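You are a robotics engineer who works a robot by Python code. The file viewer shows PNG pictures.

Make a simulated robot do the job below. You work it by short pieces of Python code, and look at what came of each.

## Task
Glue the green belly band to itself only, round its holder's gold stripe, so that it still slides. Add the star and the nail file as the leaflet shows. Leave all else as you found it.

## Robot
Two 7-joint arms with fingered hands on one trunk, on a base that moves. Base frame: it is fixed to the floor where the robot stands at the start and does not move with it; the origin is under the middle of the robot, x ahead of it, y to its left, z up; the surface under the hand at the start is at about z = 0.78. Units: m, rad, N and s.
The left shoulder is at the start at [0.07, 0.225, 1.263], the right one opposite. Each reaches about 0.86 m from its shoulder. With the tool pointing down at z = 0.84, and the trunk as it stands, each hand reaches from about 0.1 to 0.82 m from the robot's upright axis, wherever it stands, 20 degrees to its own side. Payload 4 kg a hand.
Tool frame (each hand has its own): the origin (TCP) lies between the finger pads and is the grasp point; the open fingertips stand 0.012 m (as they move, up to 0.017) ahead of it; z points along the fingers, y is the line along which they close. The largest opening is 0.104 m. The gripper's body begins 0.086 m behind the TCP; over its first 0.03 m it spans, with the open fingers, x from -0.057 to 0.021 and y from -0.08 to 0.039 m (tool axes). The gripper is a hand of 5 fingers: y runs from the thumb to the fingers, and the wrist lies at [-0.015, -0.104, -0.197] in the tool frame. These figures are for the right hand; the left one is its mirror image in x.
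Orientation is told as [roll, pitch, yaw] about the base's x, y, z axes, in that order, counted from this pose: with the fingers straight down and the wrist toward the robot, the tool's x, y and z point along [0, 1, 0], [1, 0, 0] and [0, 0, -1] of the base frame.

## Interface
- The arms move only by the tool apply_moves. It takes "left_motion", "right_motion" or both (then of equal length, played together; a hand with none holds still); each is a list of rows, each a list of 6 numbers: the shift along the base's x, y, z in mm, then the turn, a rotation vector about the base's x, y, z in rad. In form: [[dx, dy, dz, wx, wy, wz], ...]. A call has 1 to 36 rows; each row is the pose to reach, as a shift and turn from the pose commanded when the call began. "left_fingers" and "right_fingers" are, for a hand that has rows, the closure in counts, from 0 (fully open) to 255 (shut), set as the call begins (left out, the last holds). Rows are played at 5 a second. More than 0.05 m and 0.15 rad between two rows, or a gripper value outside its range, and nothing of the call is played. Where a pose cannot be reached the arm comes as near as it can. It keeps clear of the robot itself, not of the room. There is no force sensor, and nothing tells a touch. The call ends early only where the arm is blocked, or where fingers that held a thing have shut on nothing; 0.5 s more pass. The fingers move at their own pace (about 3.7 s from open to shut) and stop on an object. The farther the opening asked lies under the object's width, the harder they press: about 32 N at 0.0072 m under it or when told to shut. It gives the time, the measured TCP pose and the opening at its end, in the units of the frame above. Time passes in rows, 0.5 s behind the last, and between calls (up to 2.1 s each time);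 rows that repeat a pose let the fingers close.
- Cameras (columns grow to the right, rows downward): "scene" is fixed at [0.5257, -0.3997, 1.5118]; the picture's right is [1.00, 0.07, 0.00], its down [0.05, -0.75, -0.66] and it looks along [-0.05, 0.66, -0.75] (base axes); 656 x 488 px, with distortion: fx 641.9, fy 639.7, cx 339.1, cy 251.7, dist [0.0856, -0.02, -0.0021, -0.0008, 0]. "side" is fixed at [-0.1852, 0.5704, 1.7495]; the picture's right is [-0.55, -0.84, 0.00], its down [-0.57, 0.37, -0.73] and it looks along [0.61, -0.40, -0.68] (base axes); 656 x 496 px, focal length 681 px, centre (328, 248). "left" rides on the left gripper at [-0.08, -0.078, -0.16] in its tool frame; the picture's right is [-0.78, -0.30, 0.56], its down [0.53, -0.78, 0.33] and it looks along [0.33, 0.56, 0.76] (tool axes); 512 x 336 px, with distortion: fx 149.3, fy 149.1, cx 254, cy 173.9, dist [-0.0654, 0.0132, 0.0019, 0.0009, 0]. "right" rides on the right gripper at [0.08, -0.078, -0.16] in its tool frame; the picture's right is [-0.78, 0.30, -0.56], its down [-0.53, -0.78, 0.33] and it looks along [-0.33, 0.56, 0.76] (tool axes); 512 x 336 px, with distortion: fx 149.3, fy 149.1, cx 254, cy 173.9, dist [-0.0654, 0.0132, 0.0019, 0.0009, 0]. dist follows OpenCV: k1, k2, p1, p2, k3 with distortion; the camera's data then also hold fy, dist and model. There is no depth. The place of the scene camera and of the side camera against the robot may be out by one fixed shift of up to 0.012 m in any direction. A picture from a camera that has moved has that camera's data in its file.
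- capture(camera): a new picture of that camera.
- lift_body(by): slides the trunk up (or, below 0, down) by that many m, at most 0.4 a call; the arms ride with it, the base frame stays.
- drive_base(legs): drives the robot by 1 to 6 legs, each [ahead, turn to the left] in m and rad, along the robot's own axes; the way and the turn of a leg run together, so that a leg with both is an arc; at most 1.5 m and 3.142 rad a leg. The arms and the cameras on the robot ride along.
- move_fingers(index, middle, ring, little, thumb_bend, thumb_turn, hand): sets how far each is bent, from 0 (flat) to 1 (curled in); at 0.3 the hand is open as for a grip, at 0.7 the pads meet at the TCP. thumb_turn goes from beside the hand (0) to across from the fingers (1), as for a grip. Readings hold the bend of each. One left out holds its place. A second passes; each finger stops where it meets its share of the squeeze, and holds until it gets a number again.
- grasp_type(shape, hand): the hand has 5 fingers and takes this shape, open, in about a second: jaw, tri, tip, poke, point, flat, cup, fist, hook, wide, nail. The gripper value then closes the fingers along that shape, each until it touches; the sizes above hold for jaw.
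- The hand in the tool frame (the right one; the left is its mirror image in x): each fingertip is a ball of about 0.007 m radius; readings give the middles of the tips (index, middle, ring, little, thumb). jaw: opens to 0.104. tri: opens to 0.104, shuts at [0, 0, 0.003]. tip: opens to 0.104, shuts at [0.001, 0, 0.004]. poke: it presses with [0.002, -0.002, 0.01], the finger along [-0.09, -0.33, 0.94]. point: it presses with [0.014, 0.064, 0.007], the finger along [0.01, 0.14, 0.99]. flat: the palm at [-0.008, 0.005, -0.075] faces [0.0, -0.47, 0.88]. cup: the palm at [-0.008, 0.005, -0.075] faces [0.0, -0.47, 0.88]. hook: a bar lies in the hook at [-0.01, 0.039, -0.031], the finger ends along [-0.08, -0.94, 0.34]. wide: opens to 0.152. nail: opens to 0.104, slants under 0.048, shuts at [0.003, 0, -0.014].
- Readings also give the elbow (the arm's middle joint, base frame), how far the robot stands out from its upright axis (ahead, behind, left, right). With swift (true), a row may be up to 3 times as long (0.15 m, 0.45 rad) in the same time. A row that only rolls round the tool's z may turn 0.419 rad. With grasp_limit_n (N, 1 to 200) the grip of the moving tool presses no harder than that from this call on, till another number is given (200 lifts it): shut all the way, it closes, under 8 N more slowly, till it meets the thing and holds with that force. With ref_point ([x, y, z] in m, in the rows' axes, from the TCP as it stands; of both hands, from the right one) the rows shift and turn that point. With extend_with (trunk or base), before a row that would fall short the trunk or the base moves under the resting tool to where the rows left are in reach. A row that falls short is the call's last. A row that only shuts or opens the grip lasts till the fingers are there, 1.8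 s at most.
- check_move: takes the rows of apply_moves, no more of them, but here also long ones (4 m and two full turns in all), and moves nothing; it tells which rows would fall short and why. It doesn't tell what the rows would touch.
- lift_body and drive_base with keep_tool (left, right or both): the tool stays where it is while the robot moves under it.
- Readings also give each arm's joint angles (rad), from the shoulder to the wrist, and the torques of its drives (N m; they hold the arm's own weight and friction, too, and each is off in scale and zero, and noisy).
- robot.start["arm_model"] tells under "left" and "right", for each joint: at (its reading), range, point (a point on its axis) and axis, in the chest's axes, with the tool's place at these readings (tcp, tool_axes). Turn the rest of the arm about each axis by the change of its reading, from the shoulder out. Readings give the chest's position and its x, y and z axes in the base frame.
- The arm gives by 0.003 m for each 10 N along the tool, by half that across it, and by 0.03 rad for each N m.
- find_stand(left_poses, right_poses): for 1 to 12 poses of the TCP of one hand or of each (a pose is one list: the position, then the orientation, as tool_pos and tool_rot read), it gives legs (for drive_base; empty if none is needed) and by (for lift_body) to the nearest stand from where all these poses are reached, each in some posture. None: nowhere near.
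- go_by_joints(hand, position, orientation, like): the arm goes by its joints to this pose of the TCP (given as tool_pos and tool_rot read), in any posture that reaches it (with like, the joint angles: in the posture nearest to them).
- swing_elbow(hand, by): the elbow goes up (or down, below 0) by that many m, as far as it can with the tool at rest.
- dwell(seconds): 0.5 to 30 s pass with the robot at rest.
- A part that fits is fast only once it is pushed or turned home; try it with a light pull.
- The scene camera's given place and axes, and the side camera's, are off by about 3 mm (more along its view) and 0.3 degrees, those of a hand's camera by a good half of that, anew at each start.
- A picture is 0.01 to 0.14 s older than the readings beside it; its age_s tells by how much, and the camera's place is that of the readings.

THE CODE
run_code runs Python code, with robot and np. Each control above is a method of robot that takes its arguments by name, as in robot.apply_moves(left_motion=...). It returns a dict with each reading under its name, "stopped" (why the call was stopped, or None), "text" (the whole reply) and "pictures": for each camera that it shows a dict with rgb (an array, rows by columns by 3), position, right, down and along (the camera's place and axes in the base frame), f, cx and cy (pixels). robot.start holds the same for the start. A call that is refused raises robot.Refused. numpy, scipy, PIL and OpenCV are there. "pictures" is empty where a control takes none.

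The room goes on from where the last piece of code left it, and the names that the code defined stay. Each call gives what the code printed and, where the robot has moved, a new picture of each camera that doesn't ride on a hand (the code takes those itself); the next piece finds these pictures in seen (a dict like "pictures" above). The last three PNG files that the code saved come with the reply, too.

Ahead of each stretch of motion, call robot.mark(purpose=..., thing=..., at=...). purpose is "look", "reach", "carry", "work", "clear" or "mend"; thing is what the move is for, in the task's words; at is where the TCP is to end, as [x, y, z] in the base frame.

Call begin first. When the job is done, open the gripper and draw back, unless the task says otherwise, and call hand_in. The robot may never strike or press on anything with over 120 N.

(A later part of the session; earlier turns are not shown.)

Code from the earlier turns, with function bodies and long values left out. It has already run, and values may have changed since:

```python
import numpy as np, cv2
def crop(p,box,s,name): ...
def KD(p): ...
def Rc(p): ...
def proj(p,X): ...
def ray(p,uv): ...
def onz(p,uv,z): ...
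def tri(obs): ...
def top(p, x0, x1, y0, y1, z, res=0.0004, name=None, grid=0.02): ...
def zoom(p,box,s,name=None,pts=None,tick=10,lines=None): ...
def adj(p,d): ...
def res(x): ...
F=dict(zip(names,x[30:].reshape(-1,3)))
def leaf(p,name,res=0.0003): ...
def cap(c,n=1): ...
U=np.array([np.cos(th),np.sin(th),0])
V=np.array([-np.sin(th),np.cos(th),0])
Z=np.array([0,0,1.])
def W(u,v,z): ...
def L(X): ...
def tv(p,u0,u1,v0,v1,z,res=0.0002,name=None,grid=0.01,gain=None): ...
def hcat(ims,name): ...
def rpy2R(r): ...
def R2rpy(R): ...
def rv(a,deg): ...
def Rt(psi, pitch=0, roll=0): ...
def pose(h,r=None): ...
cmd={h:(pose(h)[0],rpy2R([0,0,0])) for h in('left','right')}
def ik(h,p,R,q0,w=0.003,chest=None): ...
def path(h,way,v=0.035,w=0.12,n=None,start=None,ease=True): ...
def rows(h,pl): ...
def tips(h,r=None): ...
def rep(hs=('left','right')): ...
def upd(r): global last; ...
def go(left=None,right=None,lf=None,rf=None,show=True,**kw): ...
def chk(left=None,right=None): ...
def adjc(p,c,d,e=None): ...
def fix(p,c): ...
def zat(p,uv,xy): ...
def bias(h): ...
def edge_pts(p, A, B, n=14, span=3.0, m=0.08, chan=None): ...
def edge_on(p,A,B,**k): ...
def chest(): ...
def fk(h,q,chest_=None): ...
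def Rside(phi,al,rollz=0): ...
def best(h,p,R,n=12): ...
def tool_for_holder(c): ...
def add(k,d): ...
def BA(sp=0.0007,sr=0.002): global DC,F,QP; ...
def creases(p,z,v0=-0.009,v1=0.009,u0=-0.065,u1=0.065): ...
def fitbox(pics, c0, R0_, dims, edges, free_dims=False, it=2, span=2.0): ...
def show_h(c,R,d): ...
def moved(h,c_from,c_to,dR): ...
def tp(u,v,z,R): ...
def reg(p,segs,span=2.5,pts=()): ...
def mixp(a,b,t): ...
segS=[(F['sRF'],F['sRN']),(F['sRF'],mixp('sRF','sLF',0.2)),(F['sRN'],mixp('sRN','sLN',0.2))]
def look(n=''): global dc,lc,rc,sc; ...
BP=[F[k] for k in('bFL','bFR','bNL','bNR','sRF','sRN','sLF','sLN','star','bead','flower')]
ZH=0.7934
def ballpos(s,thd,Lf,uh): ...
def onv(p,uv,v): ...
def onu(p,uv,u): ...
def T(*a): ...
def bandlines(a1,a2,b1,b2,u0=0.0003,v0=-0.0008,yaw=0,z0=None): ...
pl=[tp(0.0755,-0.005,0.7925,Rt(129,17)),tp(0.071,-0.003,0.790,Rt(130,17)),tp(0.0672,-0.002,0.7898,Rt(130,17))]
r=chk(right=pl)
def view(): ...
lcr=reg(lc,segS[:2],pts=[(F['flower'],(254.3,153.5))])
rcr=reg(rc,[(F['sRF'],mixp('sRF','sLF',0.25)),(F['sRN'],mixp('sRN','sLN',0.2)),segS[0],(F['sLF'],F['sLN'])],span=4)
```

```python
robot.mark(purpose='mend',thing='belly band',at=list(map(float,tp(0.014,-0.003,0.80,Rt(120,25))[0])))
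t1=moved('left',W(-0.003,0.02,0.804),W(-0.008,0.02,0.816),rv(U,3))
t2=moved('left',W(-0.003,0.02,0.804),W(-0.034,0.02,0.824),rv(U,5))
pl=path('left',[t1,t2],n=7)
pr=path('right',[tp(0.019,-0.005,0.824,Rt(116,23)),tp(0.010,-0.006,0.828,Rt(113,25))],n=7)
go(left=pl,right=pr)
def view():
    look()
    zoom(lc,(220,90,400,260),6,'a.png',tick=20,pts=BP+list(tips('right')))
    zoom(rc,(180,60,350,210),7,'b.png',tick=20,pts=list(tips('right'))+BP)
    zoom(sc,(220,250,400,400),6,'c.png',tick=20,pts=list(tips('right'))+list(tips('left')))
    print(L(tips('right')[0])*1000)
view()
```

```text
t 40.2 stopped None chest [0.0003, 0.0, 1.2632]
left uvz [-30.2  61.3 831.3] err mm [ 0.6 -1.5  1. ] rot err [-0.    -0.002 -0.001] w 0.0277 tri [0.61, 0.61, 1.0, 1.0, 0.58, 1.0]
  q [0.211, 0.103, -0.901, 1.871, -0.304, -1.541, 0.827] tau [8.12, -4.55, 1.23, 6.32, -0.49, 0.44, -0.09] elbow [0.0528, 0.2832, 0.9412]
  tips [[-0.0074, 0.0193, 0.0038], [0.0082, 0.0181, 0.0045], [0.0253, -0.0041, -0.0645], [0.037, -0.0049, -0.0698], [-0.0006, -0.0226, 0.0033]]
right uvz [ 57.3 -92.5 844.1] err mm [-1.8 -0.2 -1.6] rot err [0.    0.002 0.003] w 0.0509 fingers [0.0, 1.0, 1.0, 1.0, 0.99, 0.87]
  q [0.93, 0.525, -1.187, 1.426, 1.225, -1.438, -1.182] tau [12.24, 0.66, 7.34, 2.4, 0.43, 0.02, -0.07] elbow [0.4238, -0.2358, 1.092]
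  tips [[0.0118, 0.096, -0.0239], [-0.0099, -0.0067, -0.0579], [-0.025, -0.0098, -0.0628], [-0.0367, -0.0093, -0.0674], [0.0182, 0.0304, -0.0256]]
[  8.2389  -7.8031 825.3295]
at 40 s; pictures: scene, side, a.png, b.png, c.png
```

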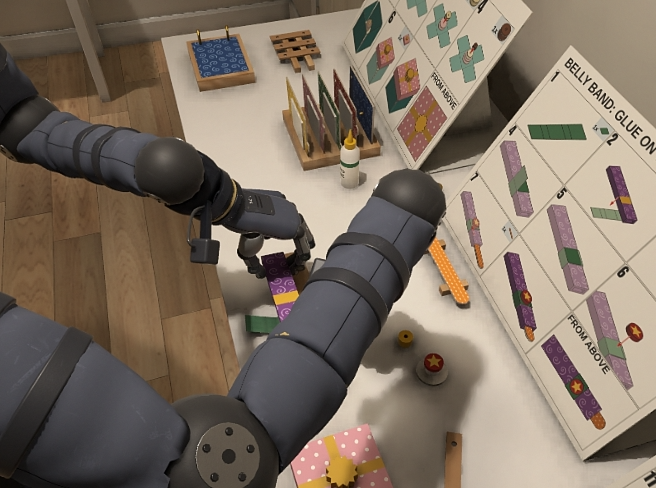

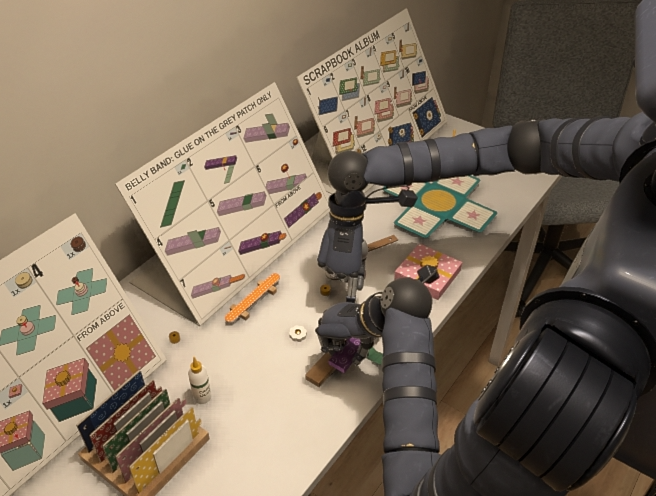

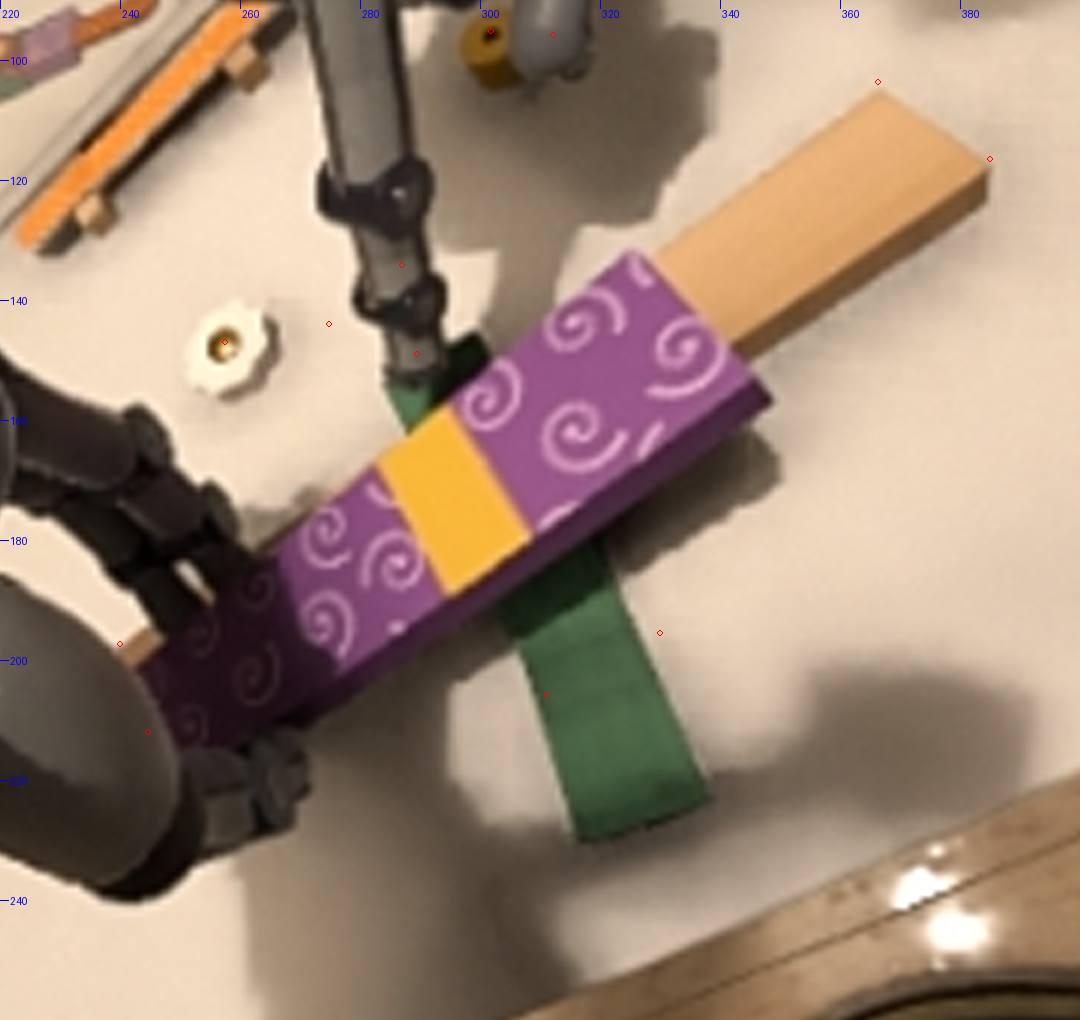

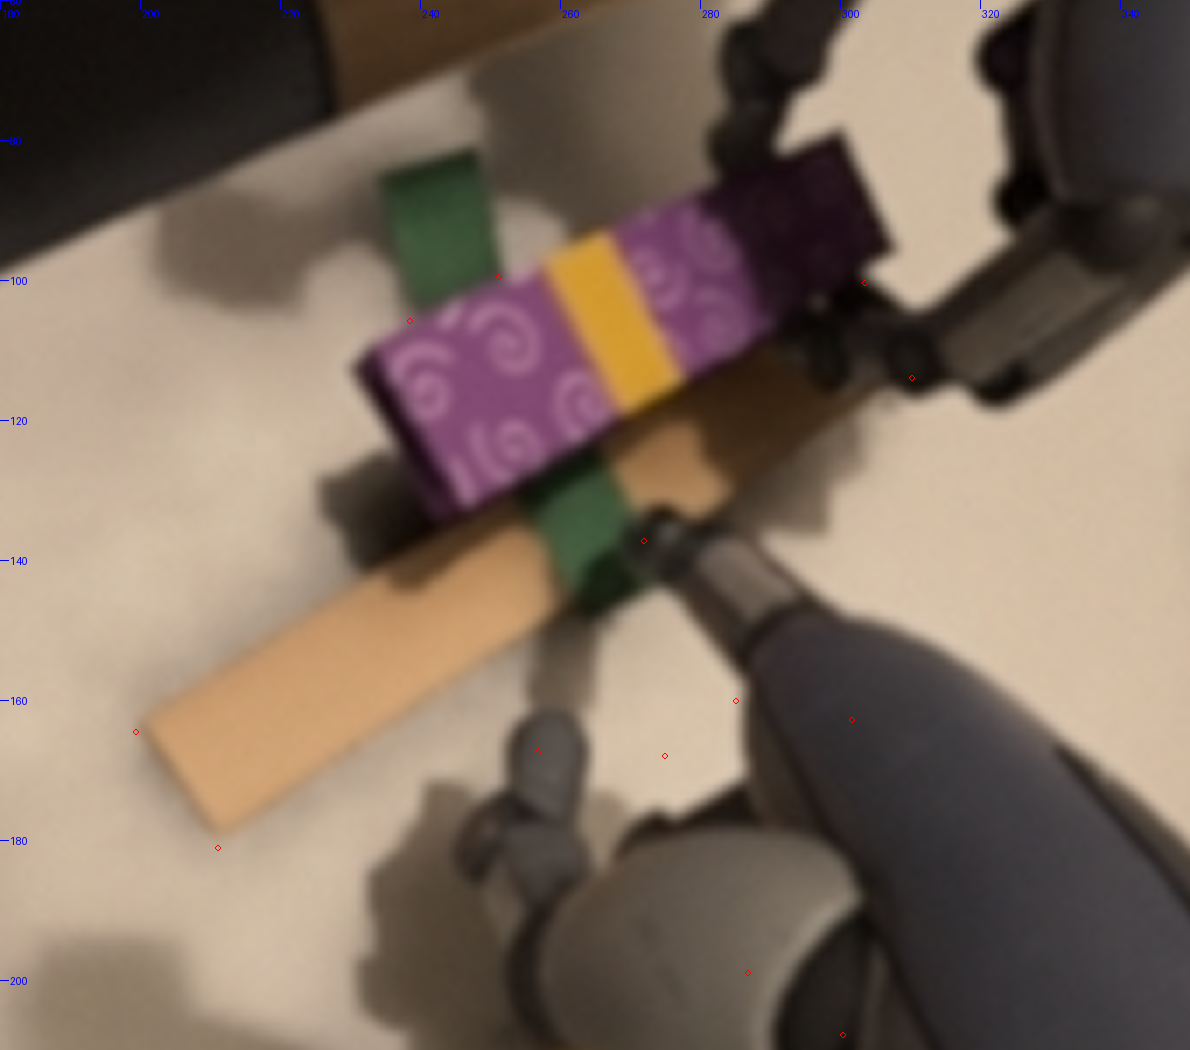

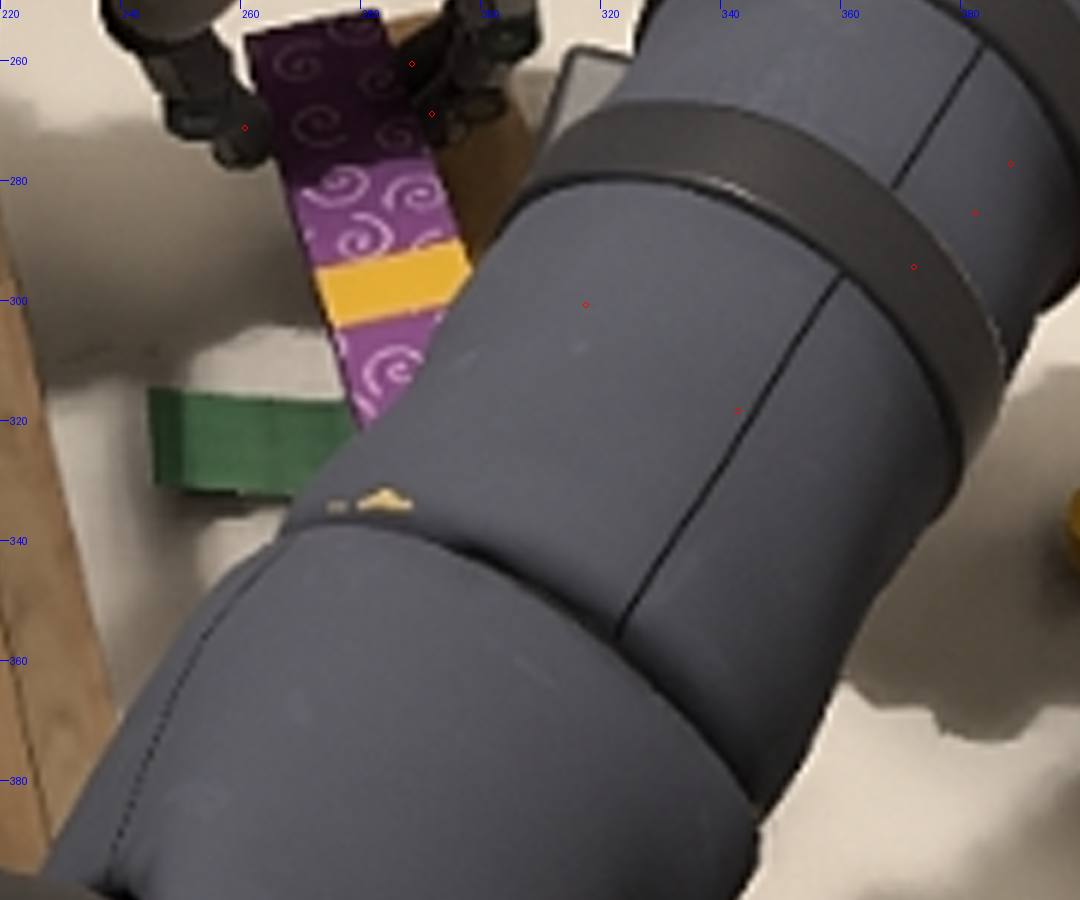

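```python
segR=[(F['sRF'],mixp('sRF','sLF',0.25)),(F['sRN'],mixp('sRN','sLN',0.2)),segS[0]]
lcr=reg(lc,segS[:2],span=3,pts=[(F['flower'],(257.2,147.6)),(F['bead'],(301.6,95.7))])
rcr=reg(rc,segR,span=4)
T((lcr,(299.4,144.6)),(rcr,(262.8,149.3)))
T((lcr,(316.3,231.0)),(rcr,(248.0,81.0)),(sc,(244.5,314.3)))
T((lcr,(339.0,223.2)),(rcr,(234.0,85.0)),(sc,(245.5,331.0)))
print('holder')
T((lcr,(325.5,130.9)),(rcr,(246.5,133.0))); T((lcr,(346.0,151.3)),(rcr,(233.7,109.5)))
T((lcr,(294.9,157.1)),(rcr,(268.7,119.7)),(sc,(299.7,299.5)));T((lcr,(282.6,166.8)),(rcr,(277.7,114.5)),(sc,(296,289.5)));T((lcr,(295,189.5)),(rcr,(266.4,92.7)),(sc,(272,294.3)));T((lcr,(308.8,179.3)),(rcr,(257.6,96.8)),(sc,(276.2,304.5)))
```

```text
reg [ 0.0012 -0.0001 -0.0004 -0.0004 -0.0005 -0.0006] 16 0.40609580998942896
reg [ 0.0025 -0.0012 -0.0025 -0.0009 -0.0009 -0.0005] 21 2.37456552478766
[ 21.5 -21.7 801.1] [array([1.1, 0.1]), array([0.9, 0. ])]
[-86.4  22.1 791.9] [array([-0.4, -0. ]), array([ 0.1, -0.6]), array([0.5, 0.7])]
[-89.9  -4.8 792.2] [array([-0.5,  0.3]), array([-0.3, -0.6]), array([0.8, 0.3])]
holder
[-14.2 -51.3 843.3] [array([0.1, 0. ]), array([0.1, 0. ])]
[-46.1 -51.2 845.2] [array([-0.6, -0. ]), array([-0.4, -0.1])]
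[-15.  -10.2 839.2] [array([-0. ,  0.1]), array([ 0.2, -0.9]), array([0.9, 0.4])]
[-14.9   8.1 837.8] [array([0. , 0.2]), array([ 0.2, -1.1]), array([1.2, 0.4])]
[-47.5   8.5 838.4] [array([-0.2,  0.2]), array([ 0.4, -0.8]), array([0.7, 0.8])]
[-47.   -9.6 840.6] [array([-0.3, -0.1]), array([ 0. , -0.1]), array([-0. ,  0.3])]
at 40 s; pictures: none, as the robot has not moved
```

```python
tipR=np.array([0.0118,0.0963,-0.0246])
cH=W(-0.031,0.02,0.8312)
t1=moved('left',cH,W(-0.040,0.02,0.833),rv(U,5))
t2=moved('left',cH,W(-0.008,0.02,0.833),rv(U,5))
pr=path('right',[tp(-0.008,-0.005,0.812,Rt(112,25)),tp(-0.0115,-0.0045,0.7997,Rt(112,25))],n=6)
pl=path('left',[t1],n=3)+[t1]*3
pr+=path('right',[tp(0.014,-0.002,0.7997,Rt(118,25)),tp(0.0215,-0.0015,0.8015,Rt(120,25))],n=9,start=pr[-1])
pl+=path('left',[t2],n=9,start=t1)
go(left=pl,right=pr); view()
```

```text
t 43.8 stopped None chest [0.0002, 0.0, 1.2627]
left uvz [ -7.8  62.  835.9] err mm [ 0.  -0.7  0.1] rot err [-0.002 -0.003 -0.003] w 0.0257 tri [0.61, 0.61, 1.0, 1.0, 0.58, 1.0]
  q [0.291, 0.058, -0.911, 1.782, -0.318, -1.592, 0.791] tau [8.39, -4.18, 0.97, 5.96, -0.64, 0.44, -0.04] elbow [0.0811, 0.2785, 0.9499]
  tips [[-0.0088, 0.0194, 0.0038], [0.0095, 0.019, 0.0035], [0.0253, -0.0041, -0.0645], [0.037, -0.0049, -0.0698], [0.0003, -0.0228, 0.0028]]
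right uvz [ 79.7 -79.6 818.7] err mm [-0.9  0.6 -1.2] rot err [ 0.003 -0.001 -0.001] w 0.0512 fingers [0.0, 1.0, 1.0, 1.0, 0.99, 0.87]
  q [0.939, 0.436, -1.21, 1.26, 1.222, -1.408, -1.368] tau [12.22, 1.0, 6.88, 2.82, 0.36, 0.01, 0.0] elbow [0.4269, -0.2072, 1.0868]
  tips [[0.0123, 0.0971, -0.025], [-0.0099, -0.0067, -0.0579], [-0.025, -0.0098, -0.0628], [-0.0367, -0.0093, -0.0674], [0.0182, 0.0304, -0.0256]]
[ 19.8282  -0.3084 800.4192]
at 44 s; pictures: scene, side, a.png, b.png, c.png
```

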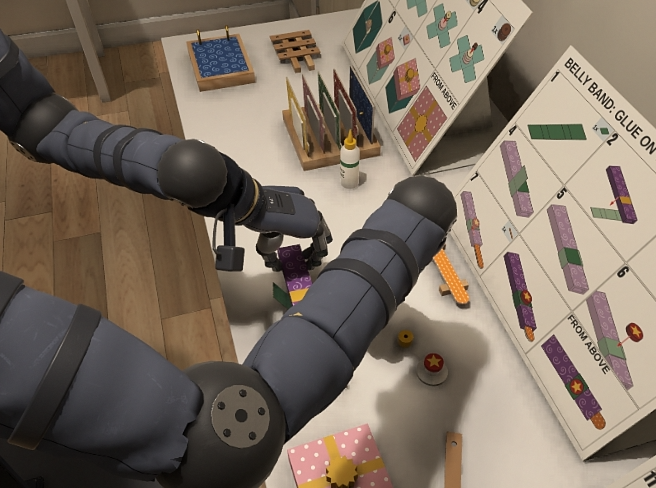

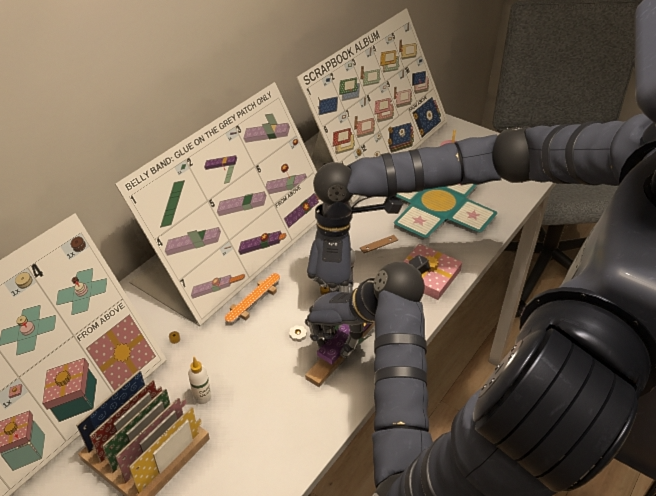

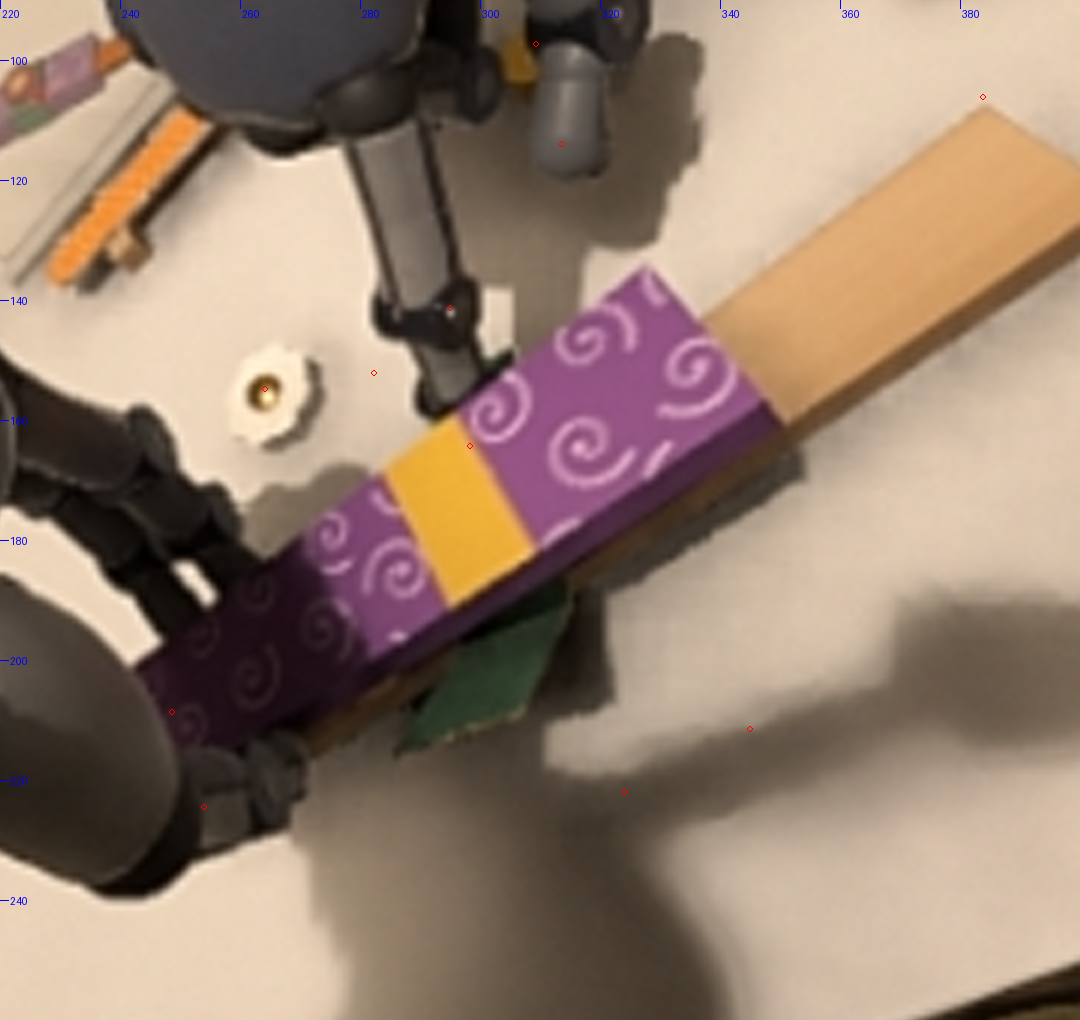

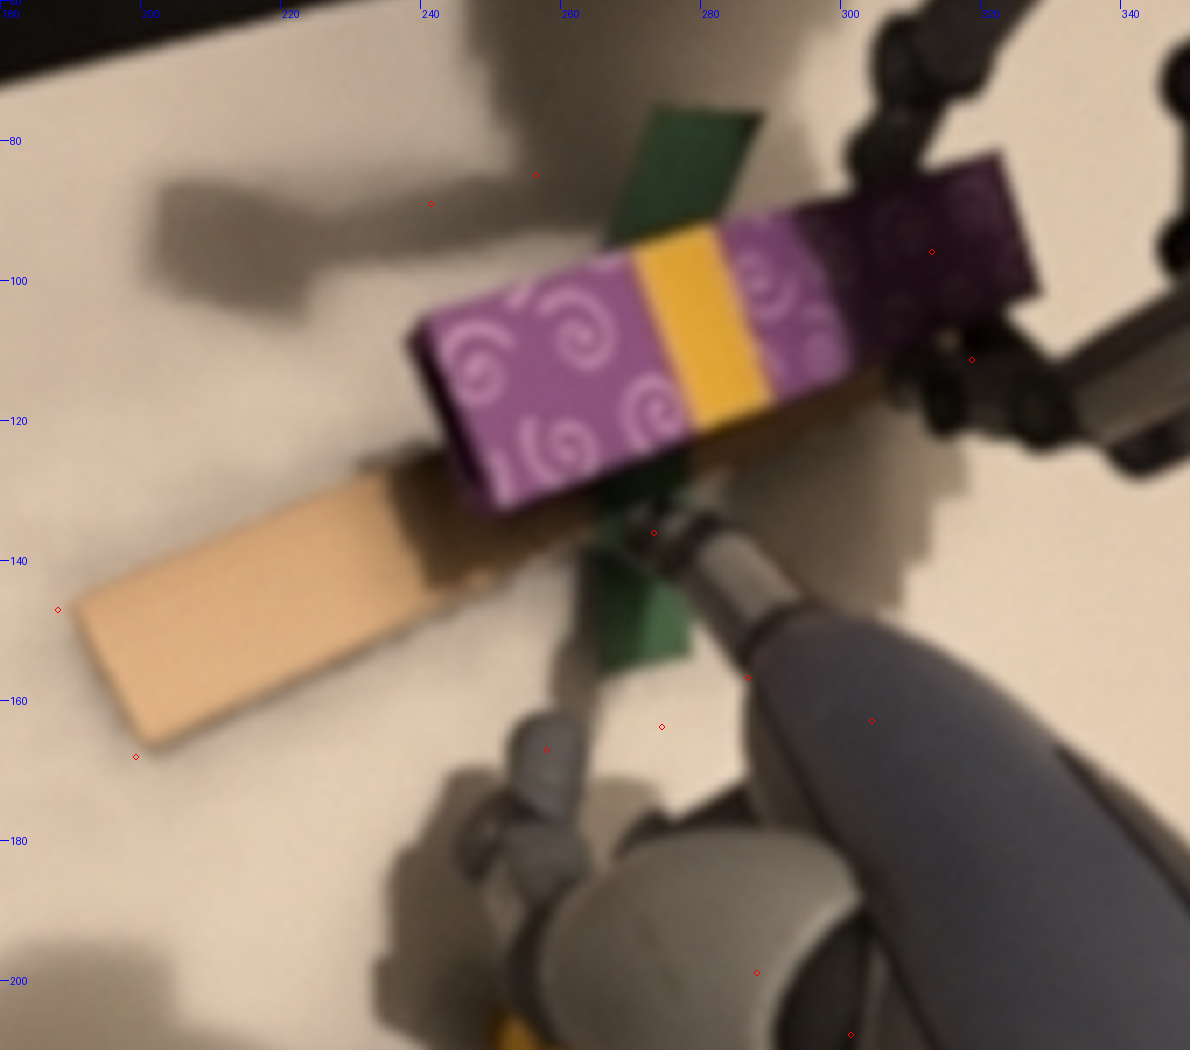

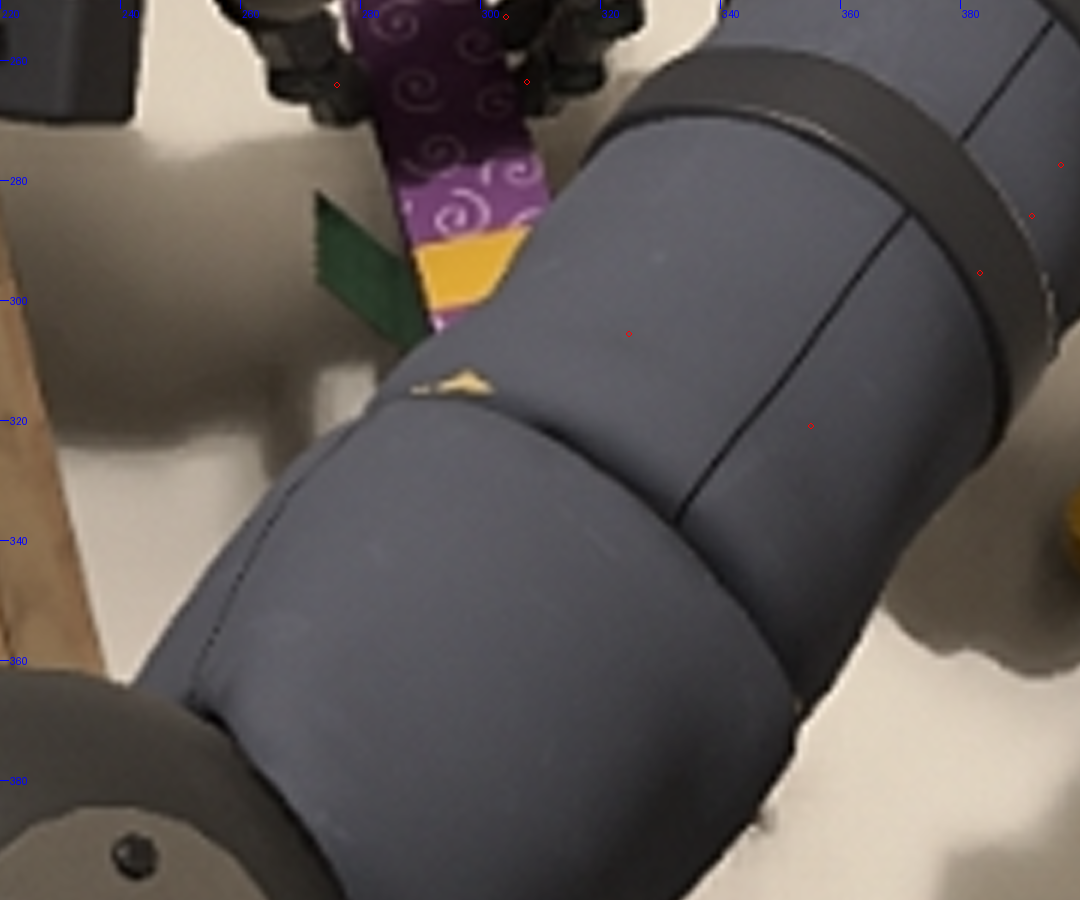

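```python
lcr=reg(lc,segS[:2],span=3,pts=[(F['flower'],(264.0,155.6))])
rcr=reg(rc,[segR[0],segR[1],segR[2]],span=4)
print(proj(rcr,[F['sRN'],F['sRF']]))
a=T((lcr,(285.2,216.4)),(rcr,(289.3,75.8)),(sc,(272.4,281.3)))
b=T((lcr,(307.0,209.0)),(rcr,(273.5,74.7)),(sc,(272.8,296.3)))
print(np.degrees(np.arctan2((a-b)@U,(a-b)@V)))
for z in(0.782,0.786,0.79,0.793): print(L(onz(rcr,(278.8,153.7),z))*1000,L(onz(rcr,(265.6,157.0),z))*1000)
print('holder')
T((lcr,(327.8,133.6)),(rcr,(251.5,133.5))); T((lcr,(347.5,156.4)),(rcr,(240.5,104.8)))
T((lcr,(296.0,158.6)),(rcr,(279.6,122.0)));T((lcr,(283.3,168.6)),(rcr,(290.5,117.3)));T((lcr,(294.8,191.6)),(rcr,(281.8,91.2)),(sc,(288.6,290.6)));T((lcr,(309.7,181.5)),(rcr,(270.5,95.0)),(sc,(291.6,302)))
zoom(rcr,(180,125,260,180),12,'a.png',lines=[[F['sLN'],F['sRN'],F['sRF'],F['sLF']]])
zoom(dc,(290,290,400,400),9,'b.png')
```

```text
reg [ 0.001  -0.0001 -0.0004  0.     -0.0005 -0.0011] 16 0.3989422378057126
reg [ 0.002  -0.002  -0.0011 -0.0009 -0.0009 -0.0002] 24 3.4565779958533733
[[189.9061 145.1391]
 [201.045  166.2658]]
[-42.2  33.4 835.3] [array([0.4, 0.2]), array([ 0.4, -0.1]), array([0.2, 0.1])]
[-47.8   7.2 837.9] [array([0.2, 0.1]), array([-0. ,  0.1]), array([ 0. , -0.1])]
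12.003119112443894
[ 51.7296   3.9616 782.    ] [ 46.1905 -20.7828 782.    ]
[ 51.0159   1.5281 786.    ] [ 45.5804 -22.7534 786.    ]
[ 50.3022  -0.9054 790.    ] [ 44.9702 -24.7241 790.    ]
[ 49.7669  -2.7305 793.    ] [ 44.5127 -26.2021 793.    ]
holder
[  6.2 -51.7 836.5] [array([ 0.1, -0. ]), array([0.1, 0. ])]
[-27.  -50.3 838.3] [array([0.1, 0. ]), array([0.1, 0. ])]
[  7.2 -10.1 836.2] [array([-0.1, -0. ]), array([-0.1, -0. ])]
[  7.4   8.8 835.9] [array([0.1, 0. ]), array([0.1, 0. ])]
[-26.    9.3 838.7] [array([0.1, 0.1]), array([ 0.3, -0.1]), array([0.1, 0.2])]
[-26.3  -9.4 838.8] [array([0. , 0.2]), array([-0.3, -0.1]), array([ 0.3, -0.3])]
at 44 s; pictures: a.png, b.png
```

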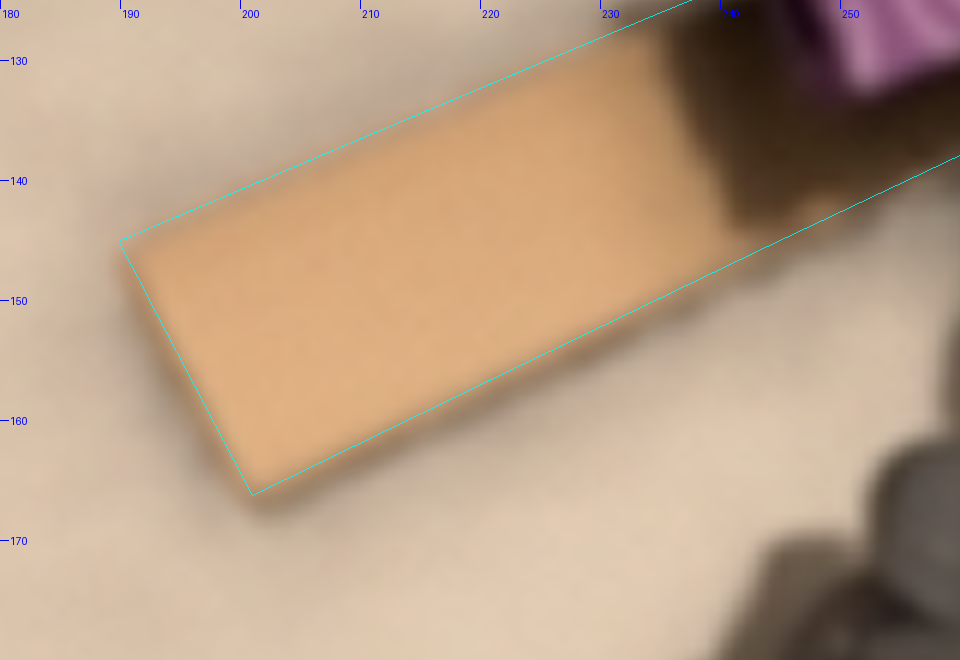

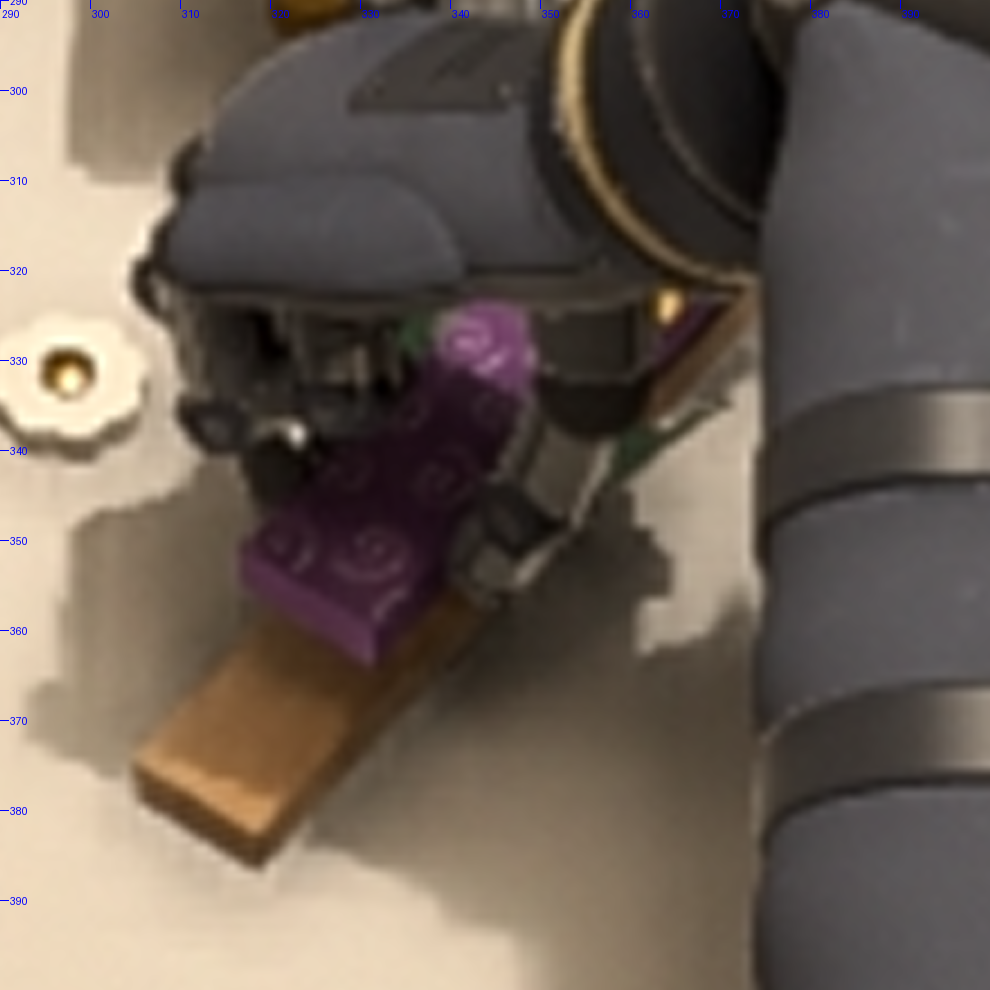

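```python
t1=(cmd['left'][0]-0.012*U+0.004*Z,cmd['left'][1])
pr=path('right',[tp(0.0195,-0.001,0.8055,Rt(120,25)),tp(0.012,0.001,0.809,Rt(120,25)),tp(0.003,0.004,0.807,Rt(120,25))],n=6)
pl=[cmd['left']]*2+path('left',[t1],n=4)
go(left=pl,right=pr); view()
```

```text
t 45.4 stopped None chest [0.0003, -0.0001, 1.2627]
left uvz [-19.7  62.8 839.4] err mm [ 0.1  0.1 -0.4] rot err [ 0.001 -0.001 -0.001] w 0.0257 tri [0.61, 0.61, 1.0, 1.0, 0.58, 1.0]
  q [0.271, 0.065, -0.923, 1.822, -0.333, -1.616, 0.792] tau [8.2, -4.09, 1.24, 6.16, -0.66, 0.49, -0.06] elbow [0.075, 0.2756, 0.9487]
  tips [[-0.0088, 0.0194, 0.0038], [0.0095, 0.019, 0.0035], [0.0253, -0.0041, -0.0645], [0.037, -0.0049, -0.0698], [0.0003, -0.0228, 0.0028]]
right uvz [ 60.6 -75.1 823.5] err mm [-1.4 -0.4 -1.9] rot err [ 0.003 -0.001 -0.001] w 0.0512 fingers [0.0, 1.0, 1.0, 1.0, 0.99, 0.87]
  q [0.922, 0.466, -1.211, 1.363, 1.208, -1.422, -1.299] tau [11.88, 0.85, 7.19, 2.48, 0.44, -0.02, -0.05] elbow [0.4244, -0.2179, 1.0871]
  tips [[0.0123, 0.0971, -0.025], [-0.0099, -0.0067, -0.0579], [-0.025, -0.0098, -0.0628], [-0.0367, -0.0093, -0.0674], [0.0182, 0.0304, -0.0256]]
[  0.7811   4.2    805.2192]
at 45 s; pictures: scene, side, a.png, b.png, c.png
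```

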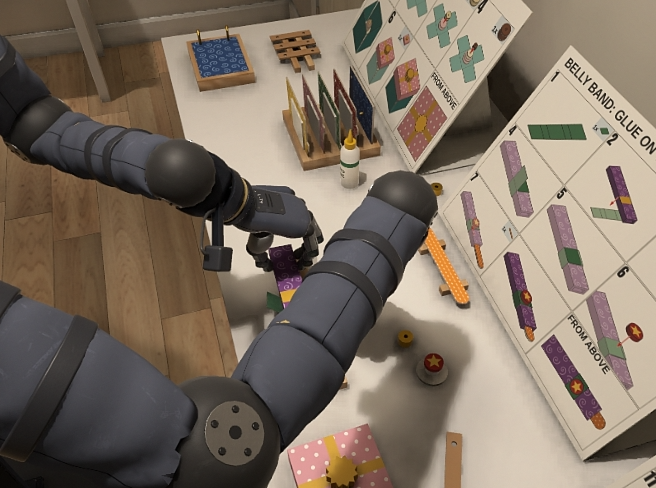

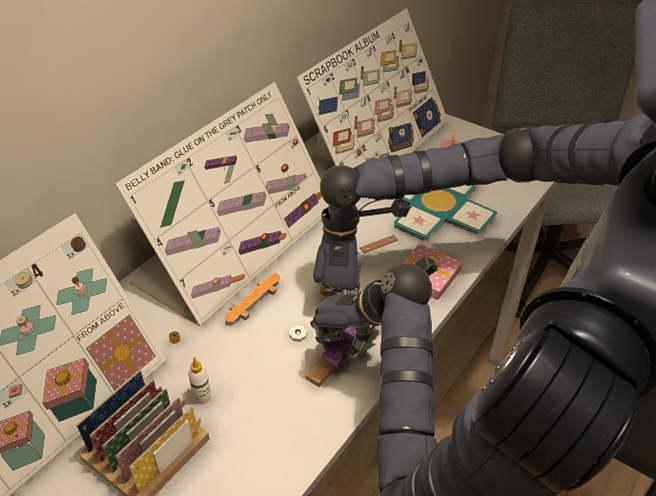

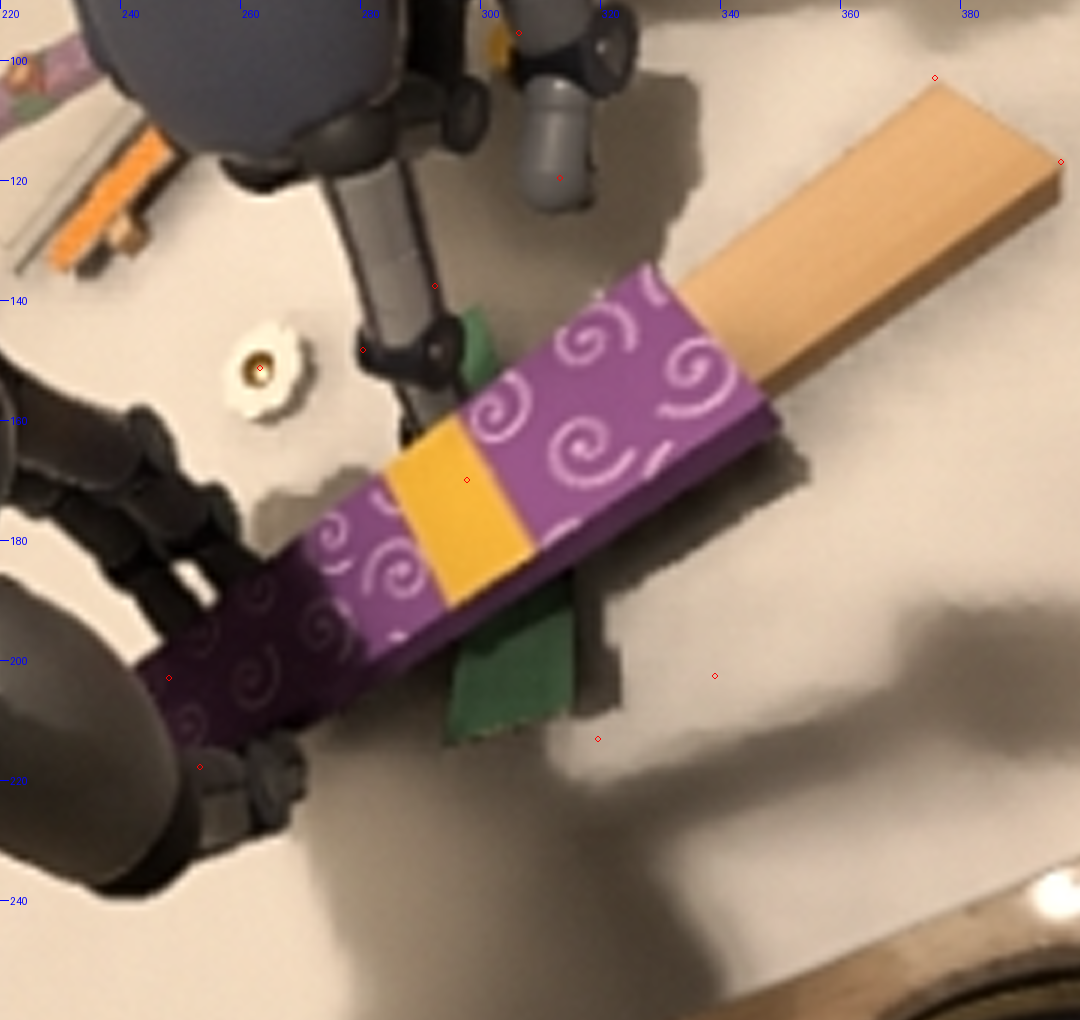

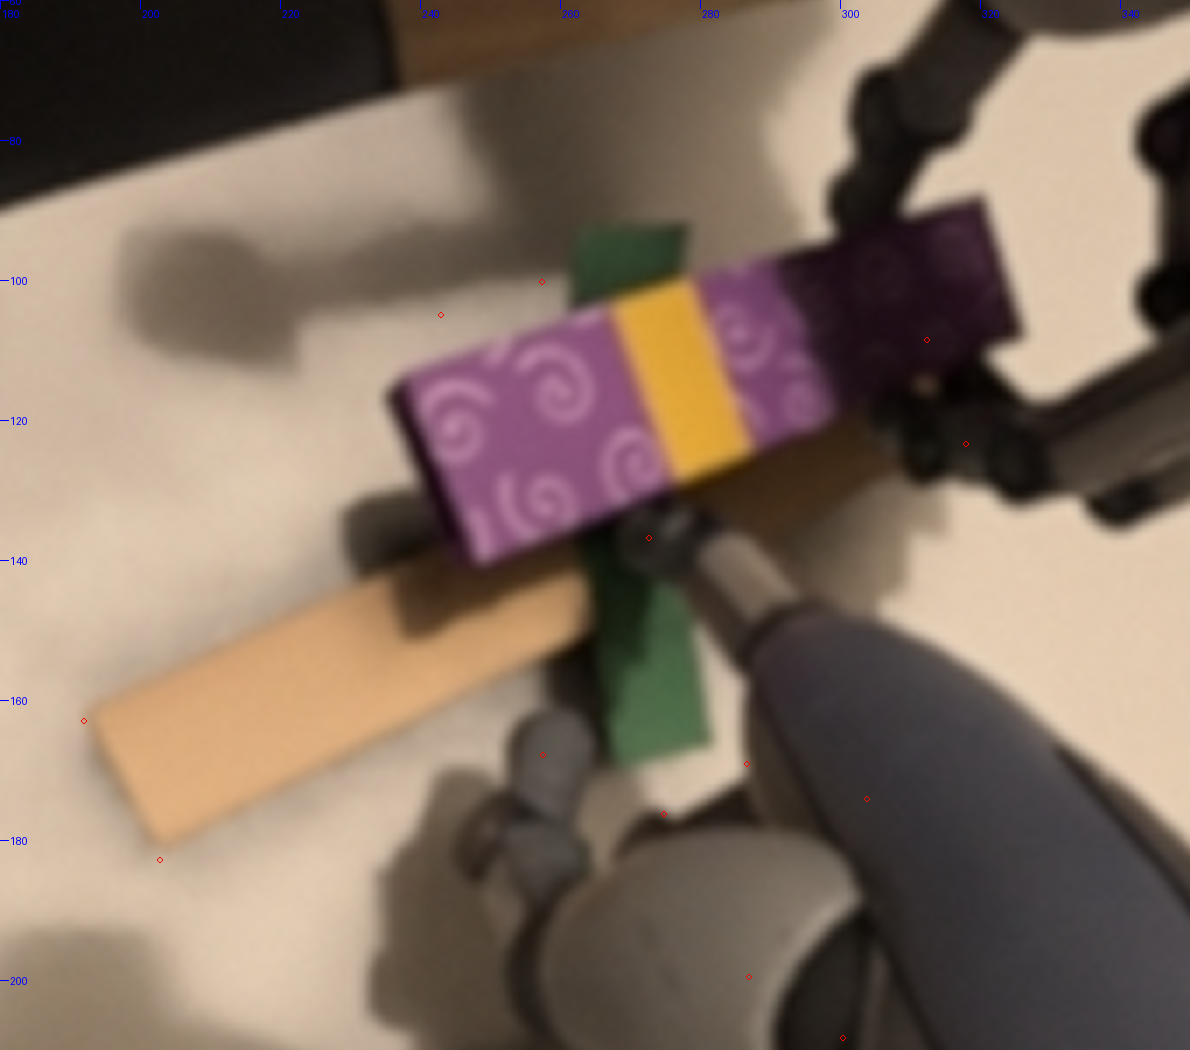

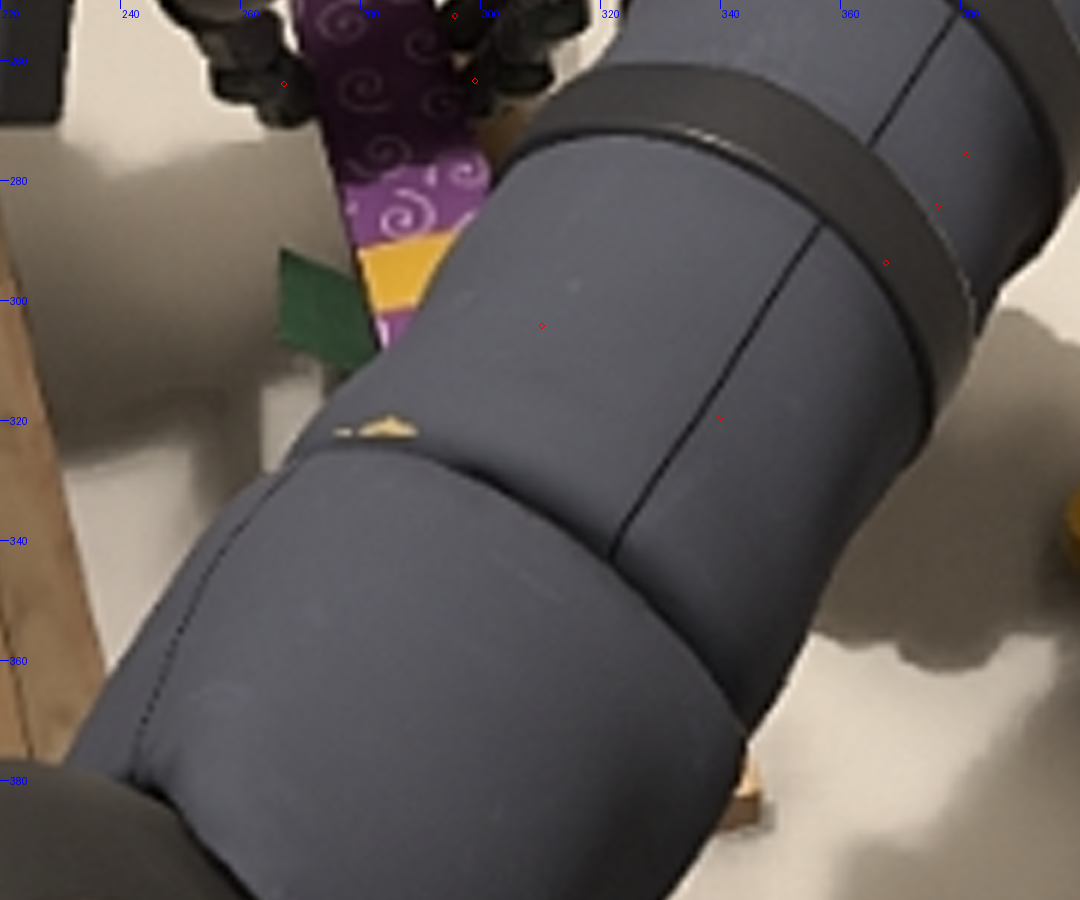

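```python
lcr=reg(lc,segS[:2],span=3,pts=[(F['flower'],(263.0,151.5))])
rcr=reg(rc,[],pts=[(F['sRN'],(192.8,161.5)),(F['sRF'],(203.3,181.0))])
a=T((lcr,(293.6,214.5)),(rcr,(279.0,91.3)),(sc,(266.5,291.2)))
b=T((lcr,(315.8,207.3)),(rcr,(262.4,92.0)),(sc,(266.4,306.7)))
c_=T((lcr,(299.6,140.8)),(rcr,(267.3,170.2)))
d_=onz(rcr,(281.8,166.2),c_[2]); print(L(d_)*1000)
n_=(a+b)/2; f_=(c_+d_)/2; dd=L(f_)-L(n_); yaw=np.degrees(np.arctan2(dd[1],dd[0])); cen=f_-0.0592*(rv(Z,yaw)@U); print(yaw,L(cen)*1000)
```

```text
reg [ 0.0007  0.0003 -0.0008 -0.0001 -0.0002 -0.0004] 16 0.33474323569779796
reg [ 0.0019 -0.0009  0.0004 -0.0006 -0.0008  0.    ] 0 0.8297518612681115
[-52.4  30.8 822.4] [array([0.5, 0. ]), array([-0.1,  0.3]), array([-0.2, -0.6])]
[-58.3   3.9 823.7] [array([0.2, 0. ]), array([-0. ,  0.2]), array([-0.1, -0.2])]
[ 47.8 -20.1 789.8] [array([0.8, 0. ]), array([0.7, 0.1])]
[ 53.5567   6.2898 789.7545]
-12.908741501561712 [ -7.041    6.2972 789.7545]
at 45 s; pictures: none, as the robot has not moved
```

```python
Rr=Rt(120,25)
pr=[tp(0.003,0.0035,0.803,Rr),tp(0.003,0.003,0.8003,Rr),tp(0.005,0.003,0.8003,Rr),tp(0.008,0.003,0.8003,Rr),tp(0.0112,0.003,0.8003,Rr),tp(0.0115,0.0035,0.804,Rr)]
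pr+=path('right',[tp(0.02,-0.005,0.811,Rr),tp(0.047,-0.033,0.808,Rt(116,25)),tp(0.053,-0.035,0.7935,Rt(115,25))],n=6,start=pr[-1],ease=False)
pr+=path('right',[tp(0.053,-0.0155,0.7925,Rt(115,25))],n=6,start=pr[-1])
go(right=pr); view()
```

```text
t 49.2 stopped None chest [0.0002, 0.0, 1.2632]
right uvz [102.7 -99.1 811.5] err mm [-2.3 -0.1  0.6] rot err [-0.     0.001 -0.001] w 0.0512 fingers [0.0, 1.0, 1.0, 1.0, 0.99, 0.87]
  q [0.96, 0.41, -1.199, 1.121, 1.237, -1.375, -1.391] tau [13.28, 0.62, 6.5, 2.31, 0.36, 0.02, -0.08] elbow [0.4274, -0.1986, 1.0915]
  tips [[0.0124, 0.0959, -0.0247], [-0.0099, -0.0067, -0.0579], [-0.025, -0.0098, -0.0628], [-0.0367, -0.0093, -0.0674], [0.0182, 0.0304, -0.0256]]
[ 50.4126 -16.0893 793.4003]
at 49 s; pictures: scene, side, a.png, b.png, c.png
```

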